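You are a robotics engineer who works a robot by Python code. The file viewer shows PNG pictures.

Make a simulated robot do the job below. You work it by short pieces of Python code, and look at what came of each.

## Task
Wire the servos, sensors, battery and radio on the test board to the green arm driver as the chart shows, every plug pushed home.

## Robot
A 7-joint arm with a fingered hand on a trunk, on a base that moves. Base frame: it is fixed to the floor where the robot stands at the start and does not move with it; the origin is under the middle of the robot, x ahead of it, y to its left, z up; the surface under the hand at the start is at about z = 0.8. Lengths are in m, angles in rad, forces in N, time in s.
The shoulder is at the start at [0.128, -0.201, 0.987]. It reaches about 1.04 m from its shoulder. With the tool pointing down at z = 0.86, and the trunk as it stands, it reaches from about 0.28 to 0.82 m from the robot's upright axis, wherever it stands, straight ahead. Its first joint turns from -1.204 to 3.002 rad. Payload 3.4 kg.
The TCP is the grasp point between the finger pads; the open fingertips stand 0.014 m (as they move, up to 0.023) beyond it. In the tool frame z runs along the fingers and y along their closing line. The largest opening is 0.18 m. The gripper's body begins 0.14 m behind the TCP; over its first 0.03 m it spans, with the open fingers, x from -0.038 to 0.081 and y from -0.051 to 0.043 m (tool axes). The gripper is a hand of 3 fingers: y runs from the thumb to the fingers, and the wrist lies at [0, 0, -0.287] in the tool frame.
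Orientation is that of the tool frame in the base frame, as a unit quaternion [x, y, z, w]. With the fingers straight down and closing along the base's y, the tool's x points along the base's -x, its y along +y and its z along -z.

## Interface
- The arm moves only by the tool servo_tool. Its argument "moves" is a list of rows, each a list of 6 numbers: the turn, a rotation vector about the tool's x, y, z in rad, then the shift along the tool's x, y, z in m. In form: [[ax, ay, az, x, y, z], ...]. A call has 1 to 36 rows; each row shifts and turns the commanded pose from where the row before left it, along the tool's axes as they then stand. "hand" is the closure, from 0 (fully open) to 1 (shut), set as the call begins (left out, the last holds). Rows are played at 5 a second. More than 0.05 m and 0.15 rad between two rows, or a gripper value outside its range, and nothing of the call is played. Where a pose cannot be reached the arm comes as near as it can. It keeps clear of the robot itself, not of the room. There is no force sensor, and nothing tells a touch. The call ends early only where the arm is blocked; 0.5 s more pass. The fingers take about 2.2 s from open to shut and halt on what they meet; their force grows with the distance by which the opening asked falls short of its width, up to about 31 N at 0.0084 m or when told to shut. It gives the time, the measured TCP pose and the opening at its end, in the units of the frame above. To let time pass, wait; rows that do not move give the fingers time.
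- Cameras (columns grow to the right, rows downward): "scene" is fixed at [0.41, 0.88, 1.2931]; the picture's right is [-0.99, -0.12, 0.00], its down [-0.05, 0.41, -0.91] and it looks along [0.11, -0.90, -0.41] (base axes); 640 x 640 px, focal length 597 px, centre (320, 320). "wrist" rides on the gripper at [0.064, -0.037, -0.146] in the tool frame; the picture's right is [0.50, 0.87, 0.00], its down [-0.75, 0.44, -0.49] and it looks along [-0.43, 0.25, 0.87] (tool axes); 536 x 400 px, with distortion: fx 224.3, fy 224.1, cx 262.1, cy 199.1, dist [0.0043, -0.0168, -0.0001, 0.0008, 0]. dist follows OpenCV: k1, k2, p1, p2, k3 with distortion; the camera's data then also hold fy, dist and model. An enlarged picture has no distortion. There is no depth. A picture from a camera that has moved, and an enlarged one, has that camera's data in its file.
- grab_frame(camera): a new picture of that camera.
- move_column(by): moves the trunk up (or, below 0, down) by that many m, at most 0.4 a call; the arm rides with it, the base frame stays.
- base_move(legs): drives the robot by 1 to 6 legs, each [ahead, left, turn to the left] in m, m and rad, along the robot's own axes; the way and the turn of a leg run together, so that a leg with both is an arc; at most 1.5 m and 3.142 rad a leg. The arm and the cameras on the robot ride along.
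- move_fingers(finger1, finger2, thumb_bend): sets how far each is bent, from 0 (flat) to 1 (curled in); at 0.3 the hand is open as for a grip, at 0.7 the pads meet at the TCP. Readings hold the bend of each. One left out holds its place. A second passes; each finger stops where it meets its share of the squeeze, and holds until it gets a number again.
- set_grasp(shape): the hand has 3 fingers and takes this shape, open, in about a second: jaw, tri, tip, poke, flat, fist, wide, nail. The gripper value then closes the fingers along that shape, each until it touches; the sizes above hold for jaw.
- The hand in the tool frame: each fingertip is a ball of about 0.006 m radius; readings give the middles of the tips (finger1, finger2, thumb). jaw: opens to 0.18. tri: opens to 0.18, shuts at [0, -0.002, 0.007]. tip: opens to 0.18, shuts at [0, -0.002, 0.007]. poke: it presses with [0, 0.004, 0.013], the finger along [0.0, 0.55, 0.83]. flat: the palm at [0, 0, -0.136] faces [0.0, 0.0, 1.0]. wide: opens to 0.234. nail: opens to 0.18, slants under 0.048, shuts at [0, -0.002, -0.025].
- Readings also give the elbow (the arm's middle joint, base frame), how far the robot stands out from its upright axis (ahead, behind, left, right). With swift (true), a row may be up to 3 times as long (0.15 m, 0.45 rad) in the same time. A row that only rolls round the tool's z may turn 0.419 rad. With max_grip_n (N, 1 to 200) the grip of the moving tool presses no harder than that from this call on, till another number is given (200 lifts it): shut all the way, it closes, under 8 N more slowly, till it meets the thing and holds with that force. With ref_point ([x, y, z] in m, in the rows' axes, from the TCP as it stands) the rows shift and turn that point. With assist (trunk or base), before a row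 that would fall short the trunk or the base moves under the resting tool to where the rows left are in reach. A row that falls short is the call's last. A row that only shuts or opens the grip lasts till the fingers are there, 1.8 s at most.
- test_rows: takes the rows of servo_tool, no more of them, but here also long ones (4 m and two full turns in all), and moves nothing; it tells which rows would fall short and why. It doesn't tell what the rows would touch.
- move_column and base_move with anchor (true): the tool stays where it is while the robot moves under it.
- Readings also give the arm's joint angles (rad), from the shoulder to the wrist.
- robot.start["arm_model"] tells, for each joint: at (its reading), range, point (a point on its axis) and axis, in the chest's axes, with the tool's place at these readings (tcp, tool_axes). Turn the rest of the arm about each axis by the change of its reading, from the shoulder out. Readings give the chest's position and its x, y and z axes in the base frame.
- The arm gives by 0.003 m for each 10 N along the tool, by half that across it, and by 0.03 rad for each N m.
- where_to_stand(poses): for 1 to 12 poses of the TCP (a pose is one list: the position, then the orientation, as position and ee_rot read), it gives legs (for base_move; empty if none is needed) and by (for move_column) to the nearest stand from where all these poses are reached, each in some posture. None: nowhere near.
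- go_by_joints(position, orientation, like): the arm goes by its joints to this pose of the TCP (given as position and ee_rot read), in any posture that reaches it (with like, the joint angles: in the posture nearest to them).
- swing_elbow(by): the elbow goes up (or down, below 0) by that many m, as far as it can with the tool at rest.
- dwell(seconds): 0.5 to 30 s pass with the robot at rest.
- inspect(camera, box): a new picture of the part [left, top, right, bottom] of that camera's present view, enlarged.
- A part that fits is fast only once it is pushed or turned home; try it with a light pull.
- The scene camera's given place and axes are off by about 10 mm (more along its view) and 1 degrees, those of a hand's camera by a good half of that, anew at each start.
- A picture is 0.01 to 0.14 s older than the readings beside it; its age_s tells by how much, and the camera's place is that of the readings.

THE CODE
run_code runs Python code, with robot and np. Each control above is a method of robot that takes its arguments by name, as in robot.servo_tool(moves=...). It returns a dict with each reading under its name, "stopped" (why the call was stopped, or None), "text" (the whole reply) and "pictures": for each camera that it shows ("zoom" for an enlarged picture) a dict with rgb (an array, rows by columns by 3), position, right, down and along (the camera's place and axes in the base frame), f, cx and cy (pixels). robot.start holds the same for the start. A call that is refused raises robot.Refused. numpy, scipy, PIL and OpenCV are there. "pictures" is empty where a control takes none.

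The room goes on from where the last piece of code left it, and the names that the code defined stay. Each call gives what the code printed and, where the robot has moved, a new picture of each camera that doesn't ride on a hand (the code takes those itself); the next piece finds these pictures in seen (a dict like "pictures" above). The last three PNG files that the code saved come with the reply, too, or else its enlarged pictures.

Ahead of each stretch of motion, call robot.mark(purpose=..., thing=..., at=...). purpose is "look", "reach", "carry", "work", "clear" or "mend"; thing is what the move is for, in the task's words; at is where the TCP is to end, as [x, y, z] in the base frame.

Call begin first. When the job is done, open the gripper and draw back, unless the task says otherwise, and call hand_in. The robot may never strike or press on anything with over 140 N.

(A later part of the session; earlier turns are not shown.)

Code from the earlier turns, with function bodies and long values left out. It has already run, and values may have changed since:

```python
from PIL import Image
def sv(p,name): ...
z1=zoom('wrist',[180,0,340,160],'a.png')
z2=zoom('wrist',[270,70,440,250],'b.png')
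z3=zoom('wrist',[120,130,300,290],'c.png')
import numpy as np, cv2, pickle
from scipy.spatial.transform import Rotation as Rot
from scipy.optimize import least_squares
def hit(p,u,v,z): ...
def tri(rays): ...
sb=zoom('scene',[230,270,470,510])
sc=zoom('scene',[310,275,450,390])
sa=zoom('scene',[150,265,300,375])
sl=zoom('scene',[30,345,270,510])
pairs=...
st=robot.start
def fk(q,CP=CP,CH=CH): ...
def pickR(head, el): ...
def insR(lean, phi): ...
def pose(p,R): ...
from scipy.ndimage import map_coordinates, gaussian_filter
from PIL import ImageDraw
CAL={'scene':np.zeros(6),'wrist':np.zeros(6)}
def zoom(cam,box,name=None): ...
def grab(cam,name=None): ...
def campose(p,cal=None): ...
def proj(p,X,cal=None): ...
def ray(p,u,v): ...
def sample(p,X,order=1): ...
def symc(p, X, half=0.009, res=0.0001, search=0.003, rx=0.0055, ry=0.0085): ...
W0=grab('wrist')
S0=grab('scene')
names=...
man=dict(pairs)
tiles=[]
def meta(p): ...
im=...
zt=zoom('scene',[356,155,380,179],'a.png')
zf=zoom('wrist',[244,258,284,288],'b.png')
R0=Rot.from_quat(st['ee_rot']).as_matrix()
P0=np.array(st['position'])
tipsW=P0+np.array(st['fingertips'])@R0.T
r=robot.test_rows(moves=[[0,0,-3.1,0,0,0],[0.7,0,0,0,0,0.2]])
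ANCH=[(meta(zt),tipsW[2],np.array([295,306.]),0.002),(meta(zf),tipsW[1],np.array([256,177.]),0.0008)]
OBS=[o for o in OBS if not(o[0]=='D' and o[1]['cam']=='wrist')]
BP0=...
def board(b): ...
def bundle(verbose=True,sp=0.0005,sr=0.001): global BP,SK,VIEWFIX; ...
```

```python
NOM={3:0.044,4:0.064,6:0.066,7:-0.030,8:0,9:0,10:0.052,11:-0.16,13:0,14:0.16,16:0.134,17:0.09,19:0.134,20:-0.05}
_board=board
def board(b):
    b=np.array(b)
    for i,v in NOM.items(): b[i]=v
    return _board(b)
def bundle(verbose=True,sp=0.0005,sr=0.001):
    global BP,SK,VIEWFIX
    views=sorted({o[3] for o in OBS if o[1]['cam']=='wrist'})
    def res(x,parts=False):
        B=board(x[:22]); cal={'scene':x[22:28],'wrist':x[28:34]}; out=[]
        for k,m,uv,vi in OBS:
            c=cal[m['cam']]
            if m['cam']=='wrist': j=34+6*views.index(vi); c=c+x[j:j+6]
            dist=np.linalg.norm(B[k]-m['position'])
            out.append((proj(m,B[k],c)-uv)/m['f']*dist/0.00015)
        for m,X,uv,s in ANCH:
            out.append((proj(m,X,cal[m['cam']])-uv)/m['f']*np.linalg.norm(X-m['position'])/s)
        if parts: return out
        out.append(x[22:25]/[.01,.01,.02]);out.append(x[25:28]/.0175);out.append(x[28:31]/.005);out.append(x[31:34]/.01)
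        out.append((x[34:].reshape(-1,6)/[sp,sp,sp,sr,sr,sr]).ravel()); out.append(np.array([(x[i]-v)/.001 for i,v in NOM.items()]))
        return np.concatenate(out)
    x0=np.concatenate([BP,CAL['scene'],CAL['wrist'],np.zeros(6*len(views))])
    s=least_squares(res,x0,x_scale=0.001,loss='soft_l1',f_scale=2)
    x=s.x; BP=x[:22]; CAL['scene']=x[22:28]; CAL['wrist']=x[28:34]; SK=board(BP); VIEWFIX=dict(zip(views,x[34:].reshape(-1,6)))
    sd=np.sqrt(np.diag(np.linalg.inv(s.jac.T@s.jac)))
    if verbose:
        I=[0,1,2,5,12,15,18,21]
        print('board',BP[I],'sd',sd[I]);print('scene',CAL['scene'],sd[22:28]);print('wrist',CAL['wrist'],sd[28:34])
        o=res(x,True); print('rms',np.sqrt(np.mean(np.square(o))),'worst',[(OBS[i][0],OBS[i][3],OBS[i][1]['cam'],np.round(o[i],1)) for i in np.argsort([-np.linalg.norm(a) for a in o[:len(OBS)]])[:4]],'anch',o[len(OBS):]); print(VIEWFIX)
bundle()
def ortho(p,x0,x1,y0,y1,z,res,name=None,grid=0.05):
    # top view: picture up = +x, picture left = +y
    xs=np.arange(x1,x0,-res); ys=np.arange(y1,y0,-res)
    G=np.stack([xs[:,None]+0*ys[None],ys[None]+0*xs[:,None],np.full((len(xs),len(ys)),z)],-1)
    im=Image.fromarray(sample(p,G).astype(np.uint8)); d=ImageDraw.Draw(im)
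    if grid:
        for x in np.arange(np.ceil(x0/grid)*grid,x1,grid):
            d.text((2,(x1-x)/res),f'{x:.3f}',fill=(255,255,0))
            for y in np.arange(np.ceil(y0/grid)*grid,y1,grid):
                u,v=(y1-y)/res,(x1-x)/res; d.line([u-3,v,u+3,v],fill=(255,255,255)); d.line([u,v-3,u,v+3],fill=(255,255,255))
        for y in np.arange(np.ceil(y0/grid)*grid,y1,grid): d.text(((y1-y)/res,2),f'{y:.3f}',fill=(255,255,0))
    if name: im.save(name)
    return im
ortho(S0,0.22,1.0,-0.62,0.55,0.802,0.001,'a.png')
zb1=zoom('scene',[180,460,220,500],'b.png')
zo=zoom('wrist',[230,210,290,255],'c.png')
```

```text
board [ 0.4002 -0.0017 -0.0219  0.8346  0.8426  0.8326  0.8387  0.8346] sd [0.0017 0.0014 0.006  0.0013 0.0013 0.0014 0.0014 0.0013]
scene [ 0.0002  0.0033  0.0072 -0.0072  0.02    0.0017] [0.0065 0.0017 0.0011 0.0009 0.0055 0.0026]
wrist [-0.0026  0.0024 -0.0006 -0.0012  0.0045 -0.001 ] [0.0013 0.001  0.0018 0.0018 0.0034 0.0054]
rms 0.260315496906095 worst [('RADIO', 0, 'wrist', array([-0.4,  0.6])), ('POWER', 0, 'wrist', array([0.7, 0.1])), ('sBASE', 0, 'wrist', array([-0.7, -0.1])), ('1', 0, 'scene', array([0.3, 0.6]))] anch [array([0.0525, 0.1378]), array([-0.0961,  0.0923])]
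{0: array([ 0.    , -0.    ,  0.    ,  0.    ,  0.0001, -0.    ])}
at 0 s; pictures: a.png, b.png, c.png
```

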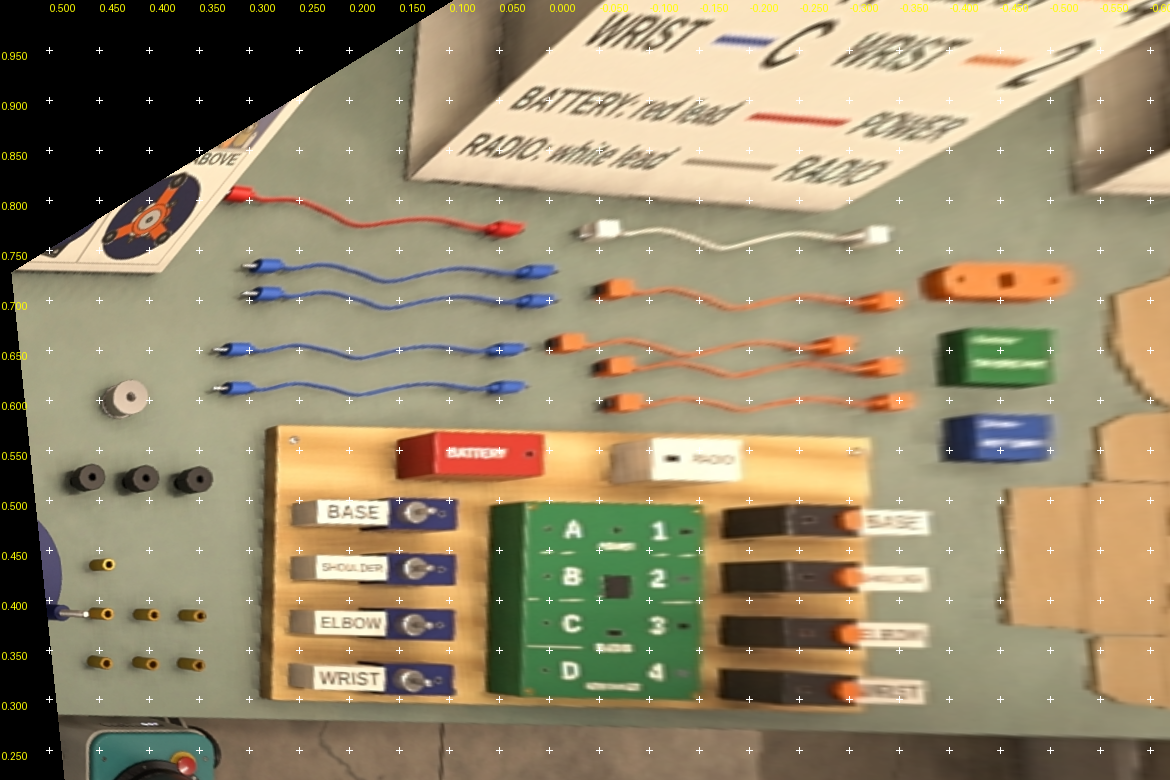

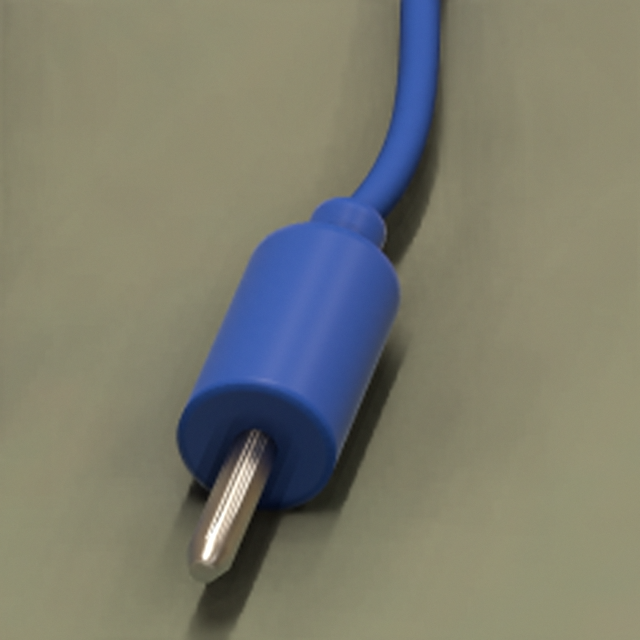

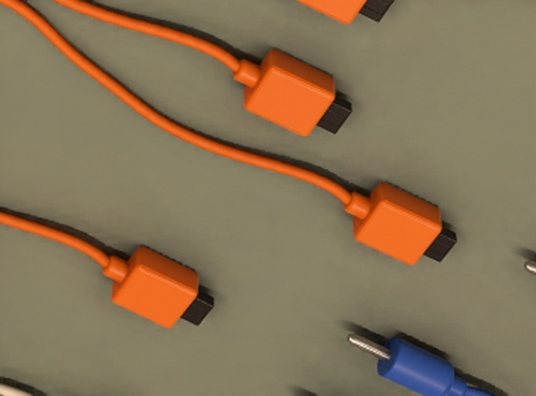

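```python
ortho(zo,0.62,0.67,-0.08,0.01,0.8095,0.0001,'a.png',grid=0.01)
zs1=zoom('scene',[215,335,245,365],'b.png')
zw=zoom('scene',[156,328,186,358],'c.png')
for uv in [(258,445),(335,280),(208,562),(350,225)]: print(hit(zb1,*uv,0.806))
```

```text
[0.6104 0.3286 0.806 ]
[0.6099 0.3097 0.806 ]
[0.6104 0.3414 0.806 ]
[0.6106 0.3033 0.806 ]
at 0 s; pictures: a.png, b.png, c.png
```

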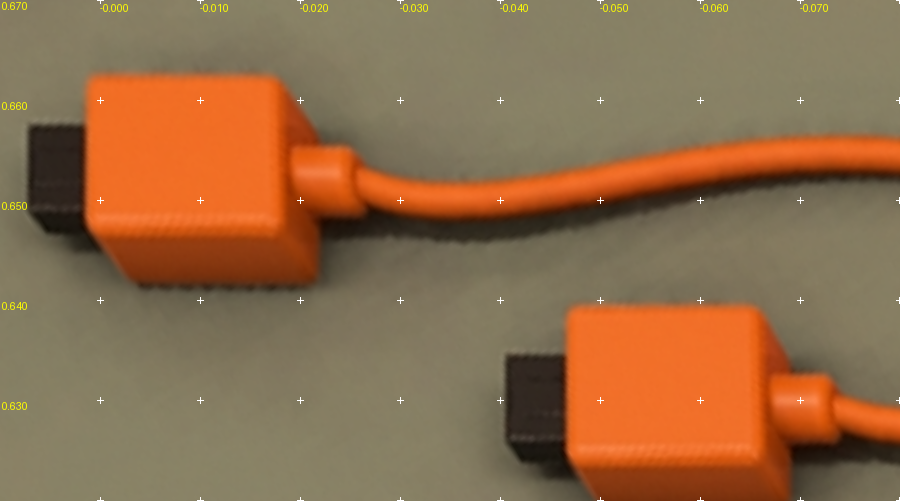

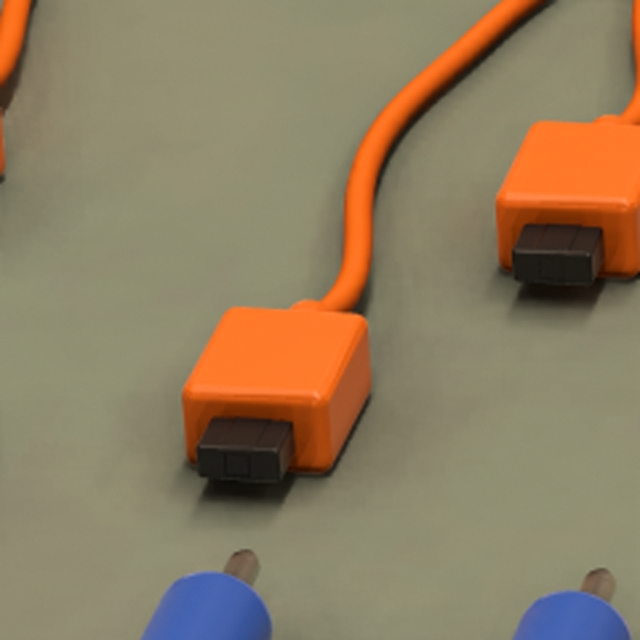

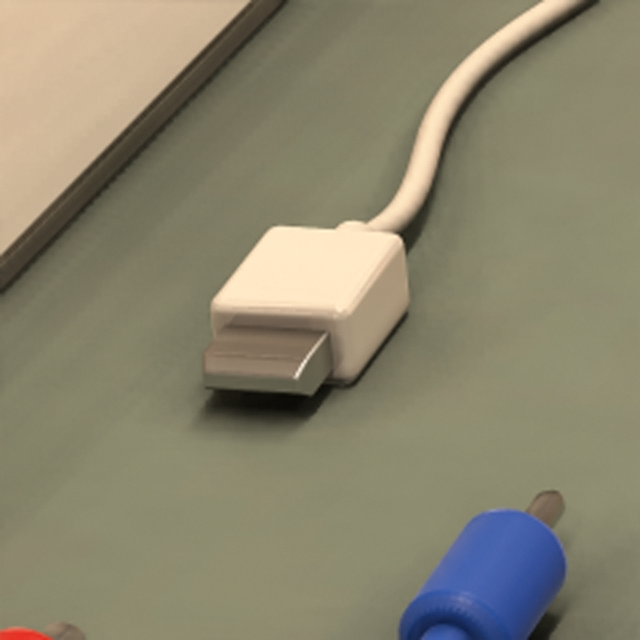

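```python
from scipy.interpolate import PchipInterpolator, CubicSpline
RD=np.diag([-1.,1,-1])
def mkR(v,psi): return (Rot.from_rotvec([v[0],v[1],0])*Rot.from_rotvec([0,0,psi])).as_matrix()@RD
def unR(R,near=0):
    z=R[:,2]; ax=np.cross([0,0,-1.],z); s=np.linalg.norm(ax); ang=np.arctan2(s,-z[2]); v=ax/s*ang if s>1e-9 else np.zeros(3)
    M=Rot.from_rotvec(v).as_matrix().T@R@RD.T; psi=np.arctan2(M[1,0],M[0,0])
    psi+=2*np.pi*np.round((near-psi)/(2*np.pi)); return v[:2],psi
LAST=dict(st); CMD=[P0.copy(),R0.copy(),0.0]
def meas(r=None):
    r=r or LAST; return np.array(r['position']),Rot.from_quat(r['ee_rot']).as_matrix()
def plan(wps,start=None,step=0.04,turn=0.14,ease=True):
    # wps: list of (p,R) or (p,R,psi_near_deg)
    p,R,psi=start or CMD
    v,psi=unR(R,psi); K=[np.r_[p,v,psi]]
    for w in wps:
        v,psi=unR(w[1],np.radians(w[2]) if len(w)>2 else psi); K.append(np.r_[w[0],v,psi])
    K=np.array(K)
    def cost(a,b): return max(np.linalg.norm(a[:3]-b[:3])/step,np.linalg.norm(a[3:]-b[3:])/turn,1e-6)
    t=np.r_[0,np.cumsum([cost(K[i],K[i+1]) for i in range(len(K)-1)])]
    f=PchipInterpolator(t,K) if len(K)>2 else (lambda s:K[0]+np.outer(s/t[-1],K[1]-K[0]))
    S=f(np.linspace(0,t[-1],400)); Rs=Rot.from_matrix(np.array([mkR(s[3:5],s[5]) for s in S]))
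    c=np.r_[0,np.cumsum(np.maximum(np.maximum(np.linalg.norm(np.diff(S[:,:3],axis=0),axis=1)/step,(Rs[:-1].inv()*Rs[1:]).magnitude()/turn),1e-9))]
    n=max(1,int(np.ceil(c[-1]))); w=np.ones(n)
    if ease and n>=2: w=np.r_[0.5,np.ones(n-1),0.5]
    tt=np.interp(np.cumsum(w)/w.sum()*c[-1],c,np.linspace(0,t[-1],400)); Q=f(tt)
    return [(q[:3],mkR(q[3:5],q[5]),q[5]) for q in Q]
def torows(path,start=None):
    p,R,_=start or CMD; rows=[]
    for p2,R2,_ in path:
        rows.append([float(a) for a in np.r_[Rot.from_matrix(R.T@R2).as_rotvec(),R.T@(p2-p)]]); p,R=p2,R2
    return rows
def test(wps,start=None):
    path=plan(wps,start,step=0.12,turn=0.4,ease=False)
    if len(path)>36: path=plan(wps,start,step=0.25,turn=0.8,ease=False)
    r=robot.test_rows(moves=torows(path)); return len(path),r['text'].split('\nfingertips')[0]
def report(r):
    p,R=meas(r); e=Rot.from_matrix(R@CMD[1].T).as_rotvec()
    print('t',r['clock'],'stop',r['stopped'],'p',p,'err mm',np.round((p-CMD[0])*1e3,1),'rot mrad',np.round(e*1e3,1),'q',np.round(r['joint angles'],2))
    print('   bend',r['bend'],'tips',np.round(np.array(r['fingertips'])*1e3,1).tolist())
def play(path,quiet=False,**kw):
    global LAST
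    for i in range(0,len(path),36):
        seg=path[i:i+36]; r=robot.servo_tool(moves=torows(seg),**kw); LAST=r
        CMD[:]=[seg[-1][0].copy(),seg[-1][1].copy(),seg[-1][2]]
        if r['stopped']: print('STOPPED',r['text']); break
    if not quiet: report(r)
    return r
def go(wps,step=0.04,turn=0.14,**kw): return play(plan(wps,step=step,turn=turn),**kw)
def fingers(**kw):
    global LAST
    LAST=robot.move_fingers(**kw); report(LAST); return LAST
Rp=pickR(90,40); G=np.array([0.6102,0.314,0.807])
pre=G+[0,-0.02,0.05]
print(test([(pre,Rp,180),(G,Rp),(G+[0,0,0.08],Rp),(SK['nBASE']+[0,0,0.07],insR(-90,40),0),(SK['nBASE']+[0,0,0.015],insR(-90,40))]))
print(test([(pre,Rp,180),(G,Rp),(G+[0,0,0.08],Rp),(SK['B']+[0,0,0.07],insR(180,40),270),(SK['B']+[0,0,0.015],insR(180,40))]))
print(test([(pre,Rp,180),(G,Rp),(G+[0,0,0.08],Rp),(SK['nBASE']+[0,0,0.07],insR(180,40),270),(SK['nBASE']+[0,0,0.015],insR(180,40))]))
print(test([(pre,Rp,180),(G,Rp),(G+[0,0,0.08],Rp),(SK['B']+[0,0,0.07],insR(-135,40),315),(SK['B']+[0,0,0.015],insR(-135,40))]))
print(test([(pre,Rp,180),(G,Rp),(G+[0,0,0.08],Rp),(SK['B']+[0,0,0.07],insR(-90,40),0),(SK['B']+[0,0,0.015],insR(-90,40))]))
```

```text
(19, 'every row is in reach')
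(16, 'every row is in reach')
(16, 'every row is in reach')
(17, 'every row is in reach')
(19, 'every row is in reach')
at 0 s; pictures: scene
```

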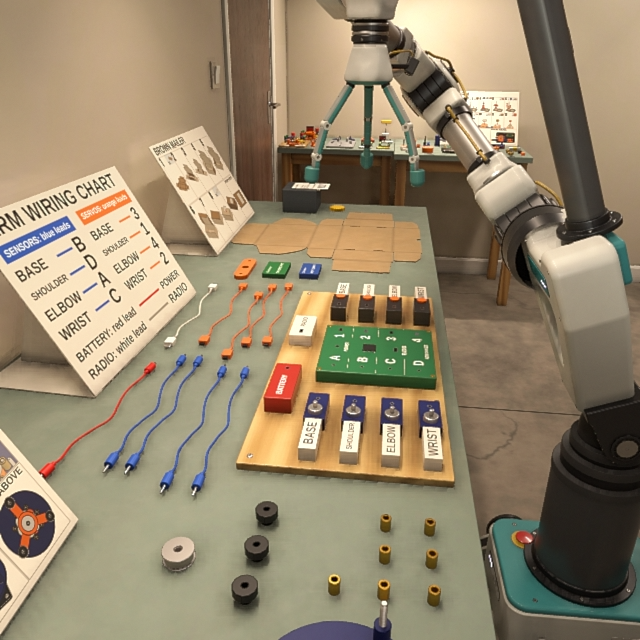

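```python
PATH=plan([(pre,Rp,180)]); print(len(PATH))
VI=[0]
def addview(keys=None,thr=0.9,search=0.003,show='a.png',store=True):
    W=grab('wrist'); VI[0]+=1; tiles=[]; got=[]
    for k in keys or names:
        X=SK[k]; o,R=campose(W); c=(X-o)@R
        if c[2]<0.03: continue
        u,v=proj(W,X)
        if not(25<u<511 and 20<v<380): continue
        hw=max(24,224*0.022/c[2])
        box=[max(0,u-hw),max(0,v-hw*.75),min(536,u+hw),min(400,v+hw*.75)]
        z=zoom('wrist',box)
        rect=k[0] in 's1234' or k.lower()=='radio'
        uv,s,t=symc(z,X,search=search,rx=0.0055 if k[0]!='n' else 0.0045,ry=0.0085 if rect else 0.0055 if k[0]!='n' else 0.0045)
        ok=s>thr and t.std((0,1)).max()>12
        t=cv2.resize(t,(120,90)).astype(np.uint8).copy(); cv2.putText(t,f'{k} {s:.2f}',(0,10),0,0.4,(0,255,0) if ok else (255,0,0)); tiles.append(t)
        if ok: got.append((k,meta(z),uv,VI[0]))
    if store: OBS.extend(got)
    if show:
        while len(tiles)%5 or not tiles: tiles.append(np.zeros((90,120,3),np.uint8))
        T=np.concatenate([np.concatenate(tiles[i:i+5],1) for i in range(0,len(tiles),5)],0)
        Image.fromarray(np.concatenate([cv2.resize(W['rgb'],(600,448)),T],0)).save(show)
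    return got
robot.mark(purpose='reach',thing='blue lead, first plug',at=G.tolist())
play(PATH[:9])
g=addview(); print([o[0] for o in g]); bundle()
```

```text
25
t 3.2 stop None p [ 0.4949 -0.0062  1.0069] err mm [-2.5  0.9  0.5] rot mrad [-1.8  5.6 -1.9] q [ 2.45  0.66 -1.45  1.76 -0.97  1.61  1.69]
   bend [0.3, 0.3, 0.3] tips [[83.3, 48.3, 7.1], [-82.2, 47.8, 7.2], [0.1, -96.3, 7.5]]
['2', '3', '4', 'RADIO', 'A', 'B', 'C', 'D', 'batt', 'nBASE', 'nSH', 'nEL', 'nWR']
board [ 0.3996 -0.0012 -0.0228  0.8349  0.8429  0.8329  0.839   0.835 ] sd [0.0006 0.0008 0.0037 0.0009 0.0009 0.0009 0.0009 0.0009]
scene [-0.0001  0.0032  0.0067 -0.0073  0.0208  0.002 ] [0.0034 0.0013 0.001  0.0008 0.0034 0.0016]
wrist [-0.0021  0.0023 -0.0014 -0.0009  0.0045 -0.0004] [0.0007 0.0007 0.0011 0.0012 0.0026 0.0029]
rms 0.27246502073383216 worst [('RADIO', 0, 'wrist', array([-0.5,  0.6])), ('POWER', 0, 'wrist', array([0.7, 0.1])), ('D', 1, 'wrist', array([ 0.2, -0.6])), ('C', 0, 'wrist', array([-0.6, -0.2]))] anch [array([-0.3398,  0.2594]), array([-0.6977, -0.0369])]
{0: array([ 0.0002,  0.    ,  0.0003, -0.0001, -0.0001,  0.0003]), 1: array([ 0.    ,  0.    , -0.0004,  0.    ,  0.0003, -0.0003])}
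at 3 s; pictures: scene, a.png
```

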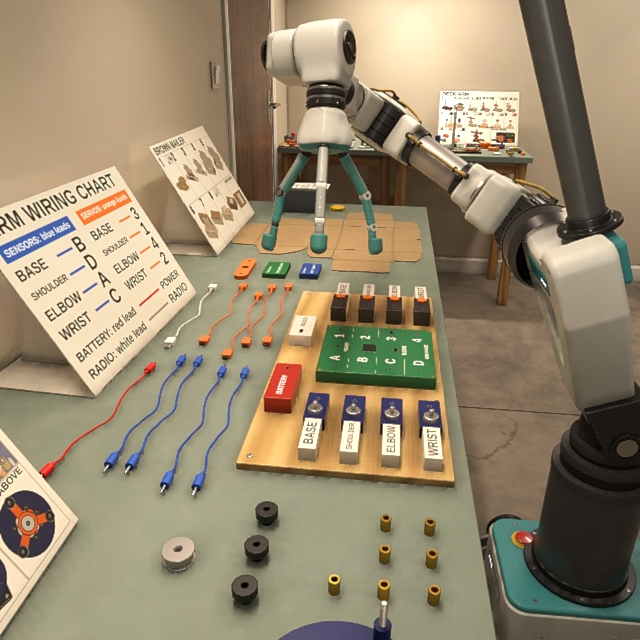

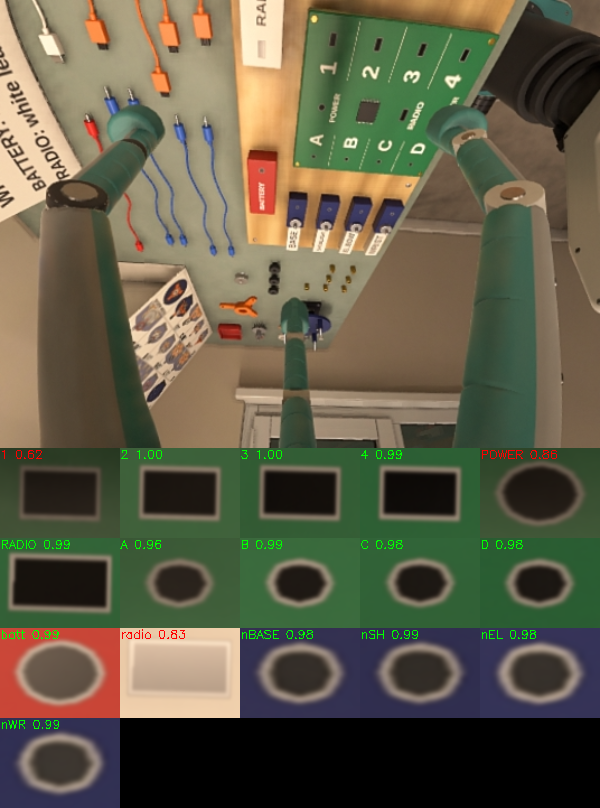

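```python
print(LAST['text'])
play(PATH[9:17],hand=0.6)
g=addview(); print([o[0] for o in g]); bundle(); print(LAST['robot x, y, heading'],LAST['finger_gap'],LAST['chest position'])
```

```text
clock: 3.2
position: [0.4949, -0.0062, 1.0069]
ee_rot: [-0.52, 0.84, 0.131, 0.079]
finger_gap: 0.18
shape: jaw
bend: [0.3, 0.3, 0.3]
fingertips: [[0.0833, 0.0483, 0.0071], [-0.0822, 0.0478, 0.0072], [0.0001, -0.0963, 0.0075]]
joint angles: [2.447, 0.656, -1.45, 1.759, -0.97, 1.609, 1.691]
elbow: [0.4118, -0.4109, 1.1465]
joints allow a turn about the tool's z of: [1.571, -4.887]
trunk travel left (down, up): [-0.1, 0.442]
robot x, y, heading: [-0.0025, 0.0009, -0.002]
stands out: [0.605, 0.256, 0.239, 0.488]
chest position: [0.1128, -0.0029, 0.9944]
chest axes: [[0.9307, 0.0013, -0.3658], [0.0, 1.0, 0.0036], [0.3658, -0.0033, 0.9307]]
t 5.4 stop None p [0.5537 0.1523 0.9311] err mm [-1.9  4.   1.8] rot mrad [-1.   3.7  4.7] q [ 2.12  0.45 -1.34  1.67 -1.21  1.28  0.68]
   bend [0.54, 0.54, 0.54] tips [[35.3, 20.8, 6.9], [-36.1, 20.1, 7.2], [-0.1, -41.9, 7.4]]
['batt', 'nBASE', 'nSH', 'nEL', 'nWR']
board [ 0.3997 -0.0015 -0.0254  0.8348  0.8428  0.8328  0.8388  0.8349] sd [0.0005 0.0006 0.003  0.0009 0.0009 0.0009 0.0009 0.0009]
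scene [-0.0025  0.0032  0.0073 -0.0071  0.0233  0.0031] [0.0026 0.0013 0.0007 0.0008 0.0027 0.0013]
wrist [-0.0018  0.002  -0.0018 -0.0008  0.002   0.0025] [0.0007 0.0006 0.001  0.0012 0.0022 0.0024]
rms 0.31872890702073725 worst [('nWR', 2, 'wrist', array([-1.2,  0.5])), ('nBASE', 2, 'wrist', array([ 0.7, -0.7])), ('RADIO', 0, 'wrist', array([-0.5,  0.6])), ('POWER', 0, 'wrist', array([ 0.7, -0. ]))] anch [array([-0.6618,  0.2529]), array([-0.0434,  0.1849])]
{0: array([ 0.0002, -0.0001,  0.0005, -0.    ,  0.0005, -0.0006]), 1: array([ 0.    , -0.0001, -0.0002,  0.0001,  0.0008, -0.0013]), 2: array([-0.0002,  0.0002, -0.0002, -0.    , -0.0015,  0.0029])}
[-0.0025, 0.0009, -0.002] 0.0703 [0.1144, -0.0019, 0.9927]
at 5 s; pictures: scene, a.png
```

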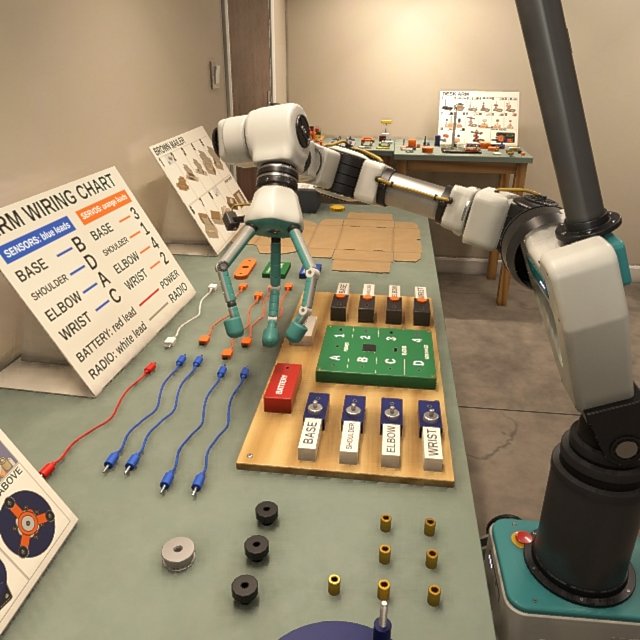

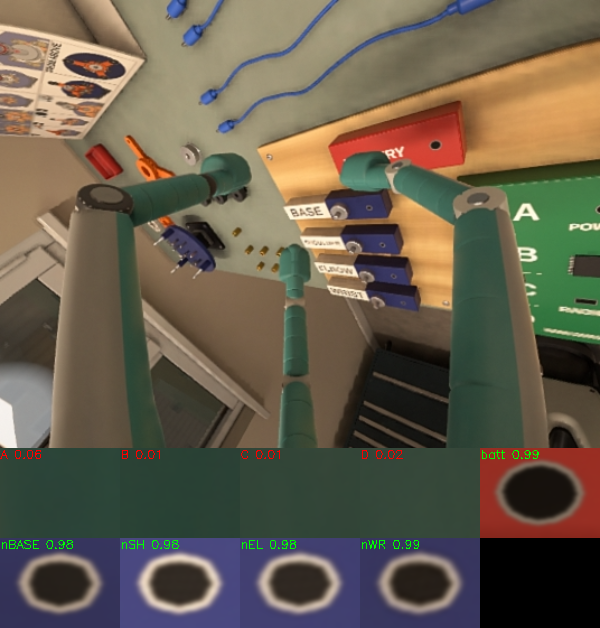

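```python
def sync():
    p,R=meas(); CMD[0]=p; CMD[1]=R; CMD[2]=unR(R,CMD[2])[1]
def tcp_for(pinch,R,r=0.0139): return np.asarray(pinch)-R@np.array([0,r/2,0.007])
sync()
Rp=pickR(90,45)
G=hit(zb1,258,445,0.8065)+[0,-0.0145,0.0007]; print(G)
go([(tcp_for(G+[0,-0.01,0.035],Rp),Rp,180)],hand=0.845)
def zat(cam,X,size,name=None,full=None):
    full=full or (S0 if cam=='scene' else grab('wrist')); o,R=campose(full); d=((X-o)@R)[2]
    u,v=proj(full,X); h=full['f']*size/d/2; H,Wd=full['rgb'].shape[:2]; k=1 if cam=='scene' else .75
    h=max(h,12); u=np.clip(u,h,Wd-h); v=np.clip(v,h*k,H-h*k)
    return zoom(cam,[u-h,v-h*k,u+h,v+h*k],name)
W=grab('wrist','a.png'); zw=zat('wrist',G,0.09,'b.png'); zs=zat('scene',G+[0,0,0.02],0.12,'c.png')
```

```text
[0.611  0.3139 0.8072]
t 7.8 stop None p [0.613  0.3012 0.8519] err mm [ 2.  -2.7 -0.2] rot mrad [-1.4  1.5 -3.7] q [ 1.88  0.16 -1.33  1.39 -1.4   1.05 -0.4 ]
   bend [0.64, 0.64, 0.64] tips [[16.6, 10.2, 7.4], [-17.1, 10.4, 6.5], [-0.4, -19.6, 7.0]]
at 8 s; pictures: scene, a.png, b.png, c.png
```

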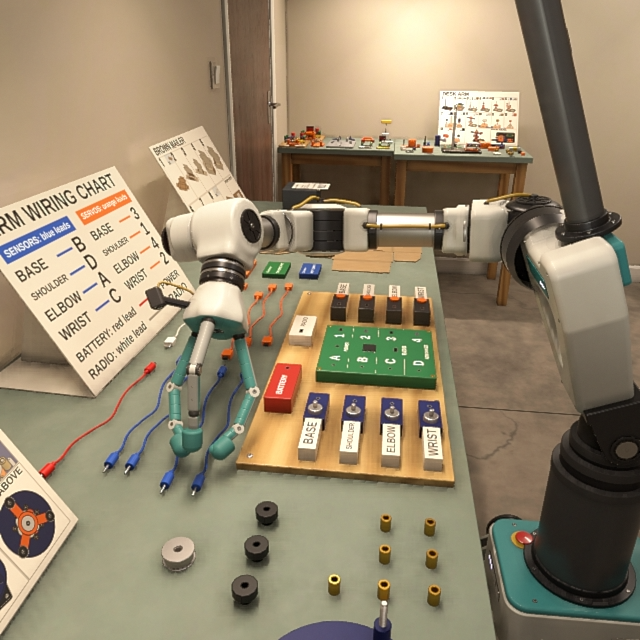

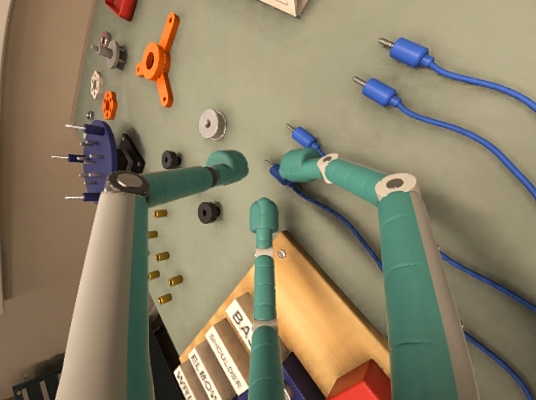

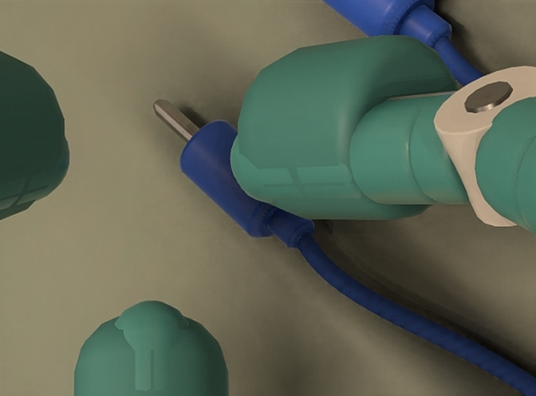

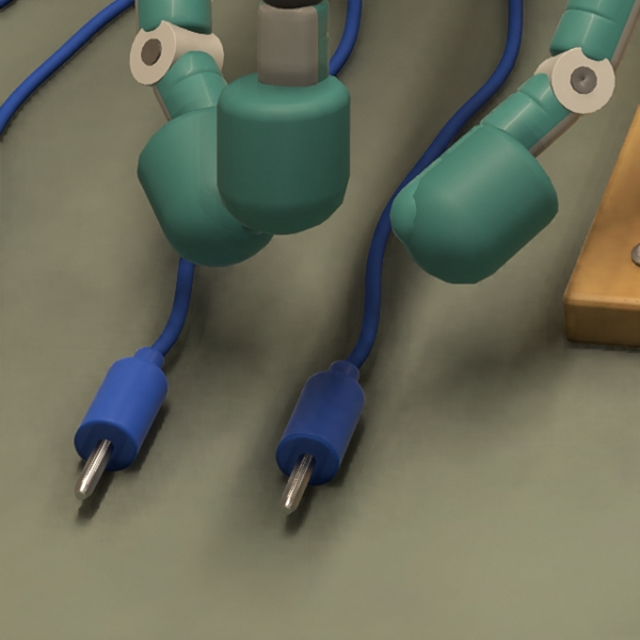

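```python
from scipy.spatial import ConvexHull
TYPES={'blue':dict(round=True,w=0.012,t=0.012,L=0.020,nw=0.0035,nt=0.0035,nl=0.0135),
       'red':dict(round=True,w=0.013,t=0.013,L=0.020,nw=0.0055,nt=0.0055,nl=0.010),
       'orange':dict(round=False,w=0.016,t=0.009,L=0.020,nw=0.0095,nt=0.004,nl=0.007),
       'white':dict(round=False,w=0.016,t=0.009,L=0.020,nw=0.012,nt=0.0045,nl=0.012)}
# plug frame: origin front face centre, z = nose, x = width
def ring(T,part,z):
    w,t=(T['w'],T['t']) if part=='b' else (T['nw'],T['nt']) if part=='n' else (0.0058,0.0058)
    if T['round'] or part=='c':
        a=np.linspace(0,2*np.pi,32,endpoint=False); return np.c_[w/2*np.cos(a),t/2*np.sin(a),np.full(32,z)]
    return np.array([[w/2,t/2,z],[-w/2,t/2,z],[-w/2,-t/2,z],[w/2,-t/2,z]])
def parts(T): return {'b':(ring(T,'b',0),ring(T,'b',-T['L'])),'n':(ring(T,'n',0),ring(T,'n',T['nl'])),'c':(ring(T,'c',-T['L']),ring(T,'c',-T['L']-0.005))}
def plugR(a,xh=None):
    a=np.array(a,float);a/=np.linalg.norm(a); x=np.cross([0,0,1.],a) if xh is None else np.array(xh,float); x=x-a*(x@a); x/=np.linalg.norm(x)
    return np.column_stack([x,np.cross(a,x),a])
def overlay(p,kind=None,F=None,R=None,pts=(),tips=True,r=None):
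    im=p['rgb'].copy()
    def pl(uv,c,cl=True): cv2.polylines(im,[np.round((uv-0.5)*16).astype(np.int32)],cl,c,1,cv2.LINE_AA,4)
    if kind:
        for k,(a,b) in parts(TYPES[kind]).items():
            A=proj(p,F+a@R.T);B=proj(p,F+b@R.T); U=np.r_[A,B]; c=(255,255,0)
            pl(U[ConvexHull(U).vertices],c)
            if k!='c': pl(A if k=='b' else B,c)
    if tips:
        P,Rt=meas(r); o,Rc=campose(p)
        for t in (r or LAST)['fingertips']:
            X=P+Rt@np.array(t); d=X-o; d/=np.linalg.norm(d); e1=np.cross(d,[0.3,0.2,1]);e1/=np.linalg.norm(e1);e2=np.cross(d,e1); a=np.linspace(0,6.283,24)[:,None]
            pl(proj(p,X+0.006*(np.cos(a)*e1+np.sin(a)*e2)),(255,0,255))
    for X in pts:
        u,v=proj(p,X)-0.5; pl(np.array([[u-7,v],[u+7,v]])+.5,(0,255,255),False); pl(np.array([[u,v-7],[u,v+7]])+.5,(0,255,255),False)
    return im
def side(ims,name):
    H=max(i.shape[0] for i in ims)
    Image.fromarray(np.concatenate([np.pad(i,((0,H-i.shape[0]),(0,0),(0,0))) for i in ims],1)).save(name)
t1,e1=tri([ray(zw,158,104),ray(zs,288,510)]); t2,e2=tri([ray(zw,303,240),ray(zs,350,365)]); print(t1,e1,t2,e2)
F=hit(zb1,258,445,0.8065)
side([overlay(zw,'blue',F,plugR([0,1,0])),overlay(zs,'blue',F,plugR([0,1,0]))],'a.png')
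P,Rt=meas()
for nm,a,b in [('f1 DIP',(zw,489,97),(zs,151,52))]:
    X,e=tri([ray(*a),ray(*b)]); print(nm,Rt.T@(X-P),e)
```

```text
[0.6101 0.3434 0.8077] [np.float64(0.0001388694319833472), np.float64(0.0001388694319831851)] [0.6099 0.3035 0.8085] [np.float64(8.016360417822328e-05), np.float64(8.016360417810274e-05)]
f1 DIP [ 0.0411  0.0161 -0.0229] [np.float64(9.305670338179134e-05), np.float64(9.305670338197374e-05)]
at 8 s; pictures: a.png
```

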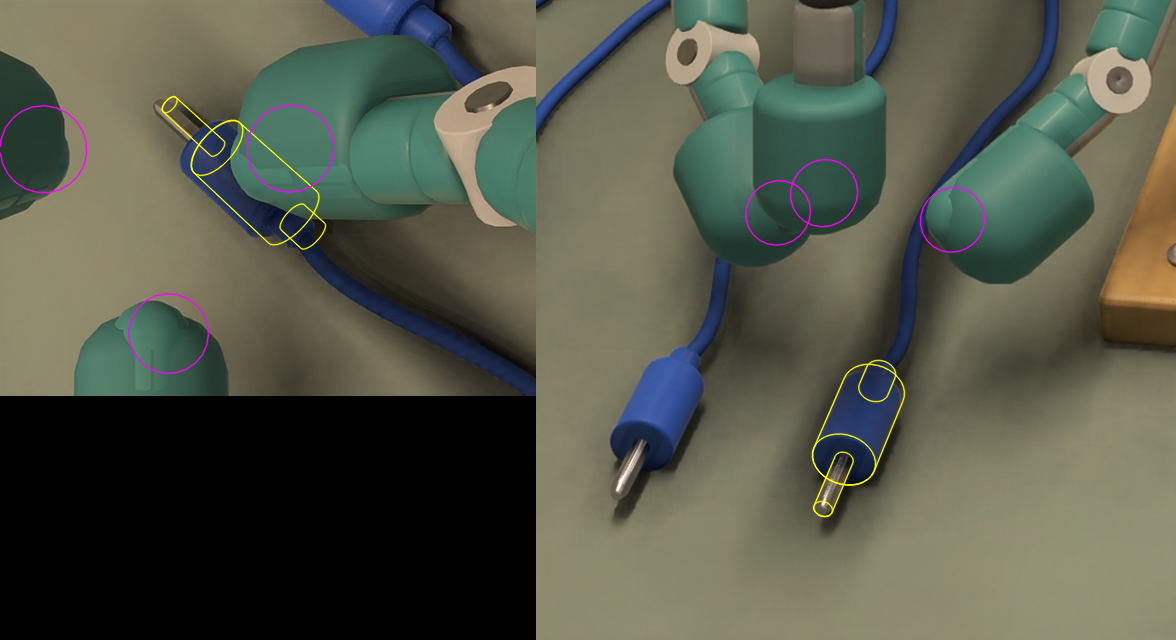

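```python
r=robot.grab_frame(camera='wrist'); print(r.keys())
P,Rt=meas()
for m in (zw,W,r['pictures']['wrist']):
    Rc=np.column_stack([m['right'],m['down'],m['along']]); print(m['position'],Rt.T@(m['position']-P),(Rt.T@Rc).T.ravel(),m['age_s'])
Rc=np.column_stack([W0['right'],W0['down'],W0['along']]); print(R0.T@(W0['position']-P0),(R0.T@Rc).T.ravel())
print(CAL)
r=robot.test_rows(moves=[[0,0,0,0,0,0]]); print(r['text']); print(P+np.array(LAST['fingertips'])@Rt.T)
```

```text
dict_keys(['stopped', 'text', 'taken', 'pictures'])
[0.6748 0.2248 0.9824] [ 0.0619 -0.0383 -0.1463] [ 0.4994  0.8663  0.0002 -0.7544  0.4349 -0.4916 -0.426   0.2454  0.8708] 0.107
[0.6748 0.2248 0.9824] [ 0.0619 -0.0383 -0.1463] [ 0.4994  0.8663  0.0002 -0.7544  0.4349 -0.4916 -0.426   0.2454  0.8708] 0.107
[0.6748 0.2248 0.9824] [ 0.0619 -0.0383 -0.1463] [ 0.4994  0.8663  0.0002 -0.7544  0.4349 -0.4916 -0.426   0.2454  0.8708] 0.107
[ 0.0647 -0.0373 -0.1466] [ 0.5023  0.8646 -0.0033 -0.7551  0.4368 -0.4889 -0.4212  0.248   0.8723]
{'scene': array([-0.0025,  0.0032,  0.0073, -0.0071,  0.0233,  0.0031]), 'wrist': array([-0.0018,  0.002 , -0.0018, -0.0008,  0.002 ,  0.0025])}
every row is in reach
fingertips at the last pose, as now bent (base frame): [[0.628, 0.299, 0.84], [0.594, 0.299, 0.84], [0.611, 0.321, 0.861]]
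[[0.6296 0.2991 0.8394]
 [0.5959 0.2985 0.84  ]
 [0.6127 0.32   0.8608]]
at 8 s; pictures: scene
```

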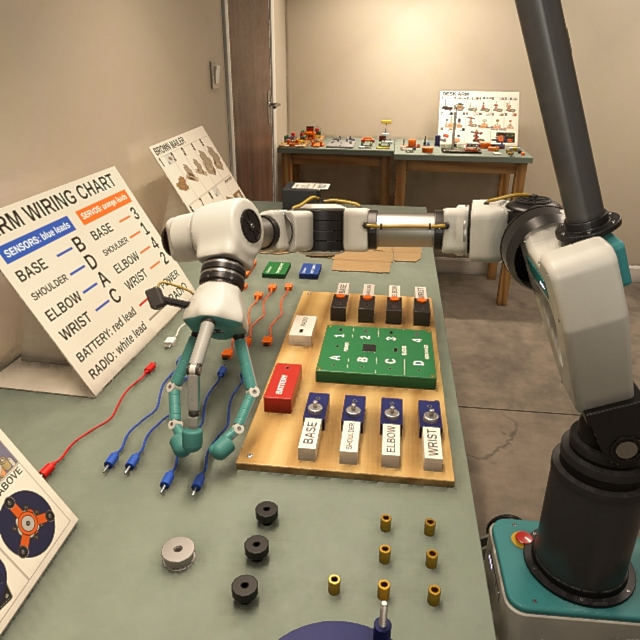

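```python
tl=np.arcsin(0.491)
CR=np.column_stack([[0.5,0.8660,0],np.cross([-0.8660*0.491,0.5*0.491,np.cos(tl)],[0.5,0.8660,0]),[-0.8660*0.491,0.5*0.491,np.cos(tl)]]); CT=np.array([0.064,-0.037,-0.146])
def tool_from(m):
    R=np.column_stack([m['right'],m['down'],m['along']]); U,_,Vt=np.linalg.svd(R@CR.T); Rt=U@Vt
    return np.array(m['position'])-Rt@CT,Rt
ms={o[3]:o[1] for o in OBS if o[1]['cam']=='wrist'}
for vi,(pc,Rc_) in zip((0,1,2),((P0,R0),PATH[8][:2],PATH[16][:2])):
    p,R=tool_from(ms[vi]); print(vi,p,(p-pc)*1e3,Rot.from_matrix(R@Rc_.T).as_rotvec()*1e3)
p,R=tool_from(W); print(p,(p-CMD[0])*1e3,Rot.from_matrix(R@CMD[1].T).as_rotvec()*1e3)
print(p+np.array(LAST['fingertips'])@R.T)
```

```text
0 [ 0.4342 -0.1721  1.0888] [-1.3884  0.0846  0.4463] [1.6385 3.792  2.7137]
1 [ 0.4945 -0.0062  1.006 ] [-2.8985  0.8829 -0.4678] [-0.854   5.1502 -2.1995]
2 [0.5529 0.1504 0.9311] [-2.7797  2.0808  1.7922] [0.227  0.8836 3.9429]
[0.6108 0.3019 0.853 ] [-0.2278 -1.9479  0.9752] [-1.5777  2.5227 -3.688 ]
[[0.6273 0.2998 0.8406]
 [0.5936 0.2992 0.8411]
 [0.6104 0.3207 0.8619]]
at 8 s; pictures: none, as the robot has not moved
```

```python
WL=W
def meas(r=None): return tool_from(WL)
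def look():
    global WL
    WL=grab('wrist'); return WL
def report(r):
    look(); p,R=meas(); e=Rot.from_matrix(R@CMD[1].T).as_rotvec()
    print('t',r['clock'],'stop',r['stopped'],'p',p,'err mm',np.round((p-CMD[0])*1e3,1),'(read',np.round((np.array(r['position'])-CMD[0])*1e3,1),') mrad',np.round(e*1e3,1),'q',np.round(r['joint angles'],2))
    print('   bend',r['bend'],'tips',np.round(np.array(r['fingertips'])*1e3,1).tolist())
p,R=tool_from(W0); tips0=p+np.array([[0.0831,0.048,0.007],[-0.0831,0.048,0.007],[0,-0.096,0.007]])@R.T
p,R=tool_from(W); r_=0.0199; tips1=p+np.array([[.866*r_,r_/2,0.007],[-.866*r_,r_/2,0.007],[0,-r_,0.007]])@R.T
ANCH=[(meta(zt),tips0[2],np.array([295,306.]),0.001),(meta(zf),tips0[1],np.array([256,177.]),0.0005),
      (meta(zw),tips1[1],np.array([153,341.]),0.0004),(meta(zw),tips1[2],np.array([26,157.]),0.0005),(meta(zw),tips1[0],np.array([274,156.]),0.0005),(meta(zs),tips1[1],np.array([423,212.]),0.0006)]
bundle(sp=0.0002,sr=0.0005)
t1,e1=tri([ray(zw,158,104),ray(zs,288,510)]); t2,e2=tri([ray(zw,303,240),ray(zs,350,365)]); print(t1,e1,t2,e2)
F=t1+[0,-0.0135,0]
side([overlay(zw,'blue',F,plugR(t1-t2)),overlay(zs,'blue',F,plugR(t1-t2))],'a.png')
for k,(a,b) in pairs.items():
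    if k in names: continue
    x,e=tri([ray(*a),ray(*b)]); print(k,x,np.round(e[0],4))
```

```text
board [ 0.3996 -0.0014 -0.0251  0.8342  0.8424  0.832   0.8382  0.8343] sd [0.0002 0.0003 0.0013 0.0004 0.0004 0.0004 0.0004 0.0004]
scene [-0.0021  0.0047  0.0074 -0.0062  0.0229  0.0028] [0.0012 0.0008 0.0005 0.0008 0.0013 0.0008]
wrist [-0.0017  0.002  -0.0013 -0.0001  0.0025  0.0019] [0.0003 0.0003 0.0005 0.001  0.0012 0.0012]
rms 0.538257553404784 worst [('nWR', 2, 'wrist', array([-2.6,  1.3])), ('nBASE', 2, 'wrist', array([ 1.1, -1.2])), ('batt', 2, 'wrist', array([1.5, 0.1])), ('nEL', 2, 'wrist', array([-1.2,  0.7]))] anch [array([-0.2148, -0.6594]), array([1.0847, 1.2299]), array([-1.3435, -0.1002]), array([-0.0891, -0.3066]), array([ 0.1355, -0.1332]), array([0.7273, 1.2611])]
{0: array([ 0.0002, -0.    ,  0.0004,  0.    ,  0.0003, -0.0002]), 1: array([ 0.    , -0.0002, -0.0001,  0.0004,  0.0006, -0.0008]), 2: array([-0.0002,  0.0002, -0.0001, -0.0003, -0.0011,  0.0017])}
[0.6099 0.3438 0.8069] [np.float64(1.9986680474766153e-05), np.float64(1.998668047467523e-05)] [0.6097 0.3038 0.8077] [np.float64(0.00018113919013214554), np.float64(0.00018113919013205222)]
screw [ 0.5439 -0.2809  0.8121] 0.0003
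o1n [ 0.594  -0.0652  0.8062] 0.0007
o1f [ 0.5945 -0.332   0.8059] 0.0004
o2n [ 0.6305 -0.0577  0.8061] 0.0005
o3n [ 0.6541 -0.0097  0.8056] 0.0002
o4n [ 0.7067 -0.0568  0.8058] 0.001
wn [ 0.7655 -0.044   0.806 ] 0.0003
wf [ 0.7592 -0.3113  0.8051] 0.0002
at 8 s; pictures: a.png
```

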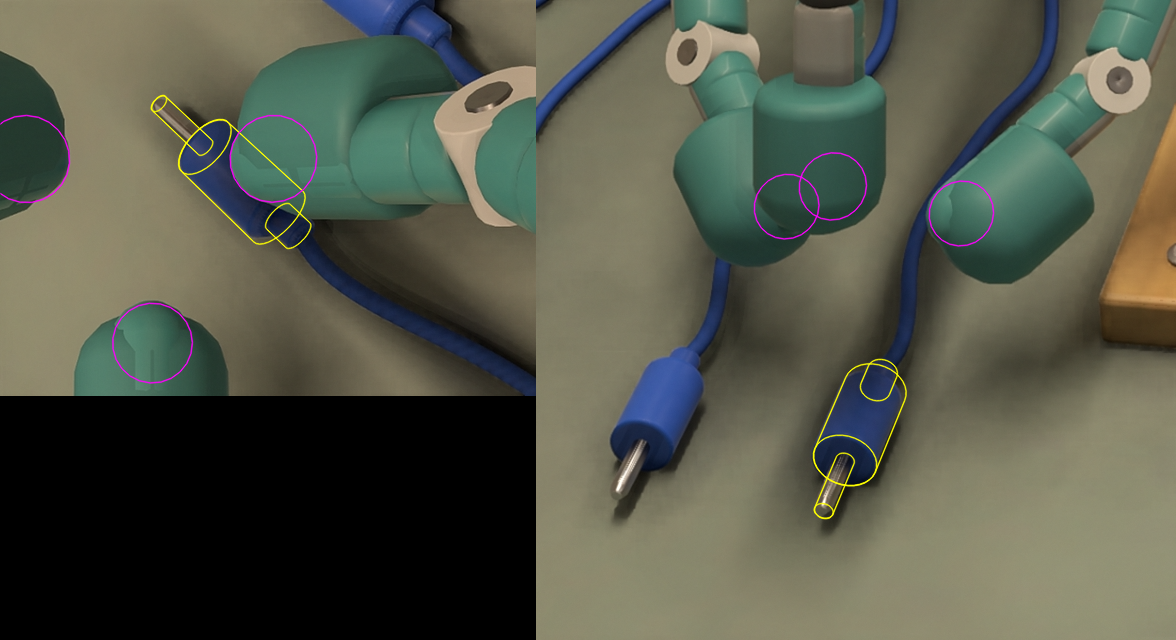

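```python
TYPES['blue']['nl']=0.014
sync()
G=np.array([0.6098,0.3153,0.8080])
go([(tcp_for(G+[0,0,0.012],Rp),Rp),(tcp_for(G,Rp),Rp)],step=0.012)
zw=zat('wrist',G,0.08); zs=zat('scene',G+[0,0,0.01],0.08)
F=np.array([0.6099,0.3298,0.807])
side([overlay(zw,'blue',F,plugR([0,1,0])),overlay(zs,'blue',F,plugR([0,1,0]))],'a.png')
```

```text
t 9.4 stop None p [0.6085 0.3139 0.8199] err mm [-1.3 -1.4  2.1] (read [-0.4 -0.5  1.1] ) mrad [ 0.4 -1.5  2.6] q [ 1.83  0.14 -1.35  1.38 -1.43  1.01 -0.42]
   bend [0.64, 0.65, 0.64] tips [[16.6, 10.2, 7.4], [-16.5, 8.2, 6.4], [-0.4, -19.6, 7.0]]
at 9 s; pictures: scene, a.png
```

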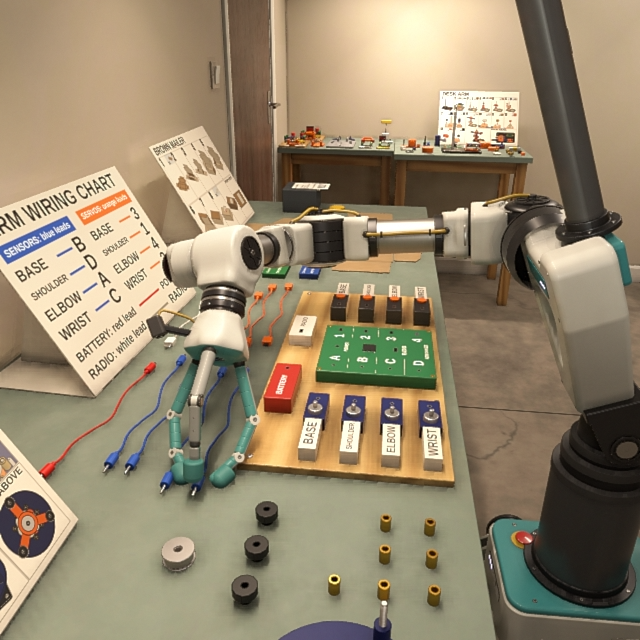

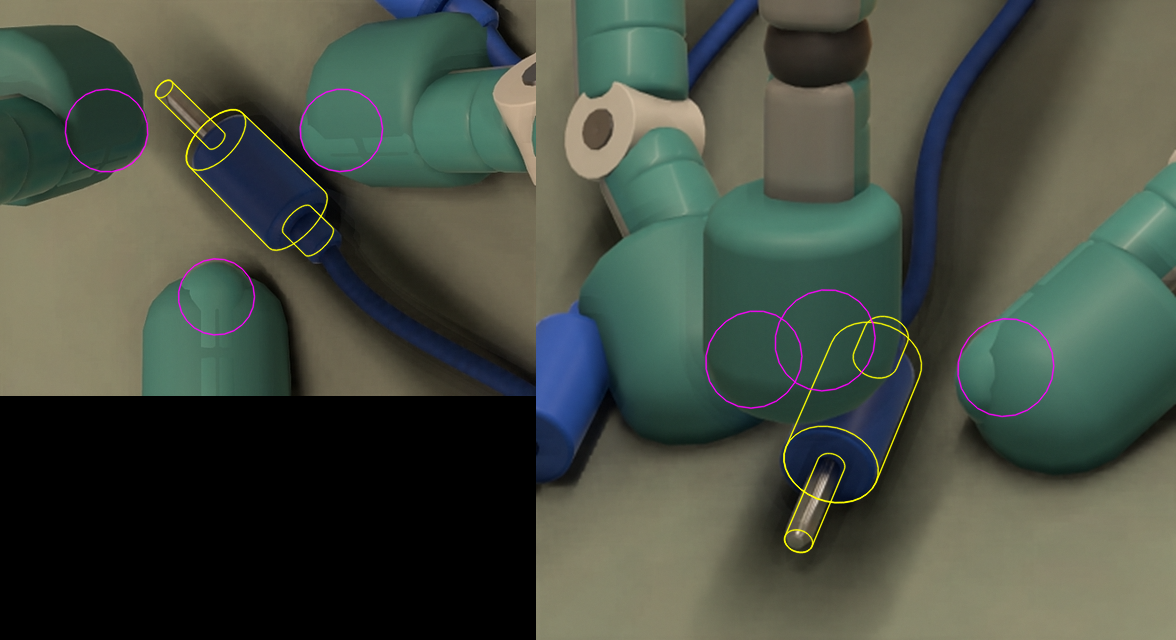

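```python
fingers(finger1=0.7,finger2=0.7)
print(LAST['text'])
zw=zat('wrist',G,0.08); zs=zat('scene',G+[0,0,0.01],0.08)
side([overlay(zw,'blue',F,plugR([0,1,0])),overlay(zs,'blue',F,plugR([0,1,0]))],'a.png')
```

```text
t 10.4 stop None p [0.6086 0.3151 0.8167] err mm [-1.2 -0.1 -1.2] (read [-0.1 -0.8 -0.8] ) mrad [ 1.2 -1.4  5.9] q [ 1.83  0.14 -1.35  1.38 -1.43  1.01 -0.42]
   bend [0.67, 0.67, 0.64] tips [[10.5, 4.6, 9.6], [-11.3, 3.9, 10.3], [-0.4, -19.6, 7.0]]
clock: 10.4
position: [0.6097, 0.3145, 0.8171]
ee_rot: [0.923, 0.001, 0.001, -0.384]
finger_gap: 0.012
shape: fingers
bend: [0.67, 0.67, 0.64]
fingertips: [[0.0105, 0.0046, 0.0096], [-0.0113, 0.0039, 0.0103], [-0.0004, -0.0196, 0.007]]
joint angles: [1.831, 0.14, -1.354, 1.379, -1.431, 1.009, -0.424]
elbow: [0.5142, -0.225, 0.9496]
trunk travel left (down, up): [-0.1, 0.442]
robot x, y, heading: [-0.0025, 0.0009, -0.002]
stands out: [0.723, 0.256, 0.342, 0.3]
chest position: [0.115, -0.0024, 0.9921]
chest axes: [[0.9288, 0.0008, -0.3707], [0.0, 1.0, 0.002], [0.3707, -0.0019, 0.9288]]
at 10 s; pictures: scene, a.png
```

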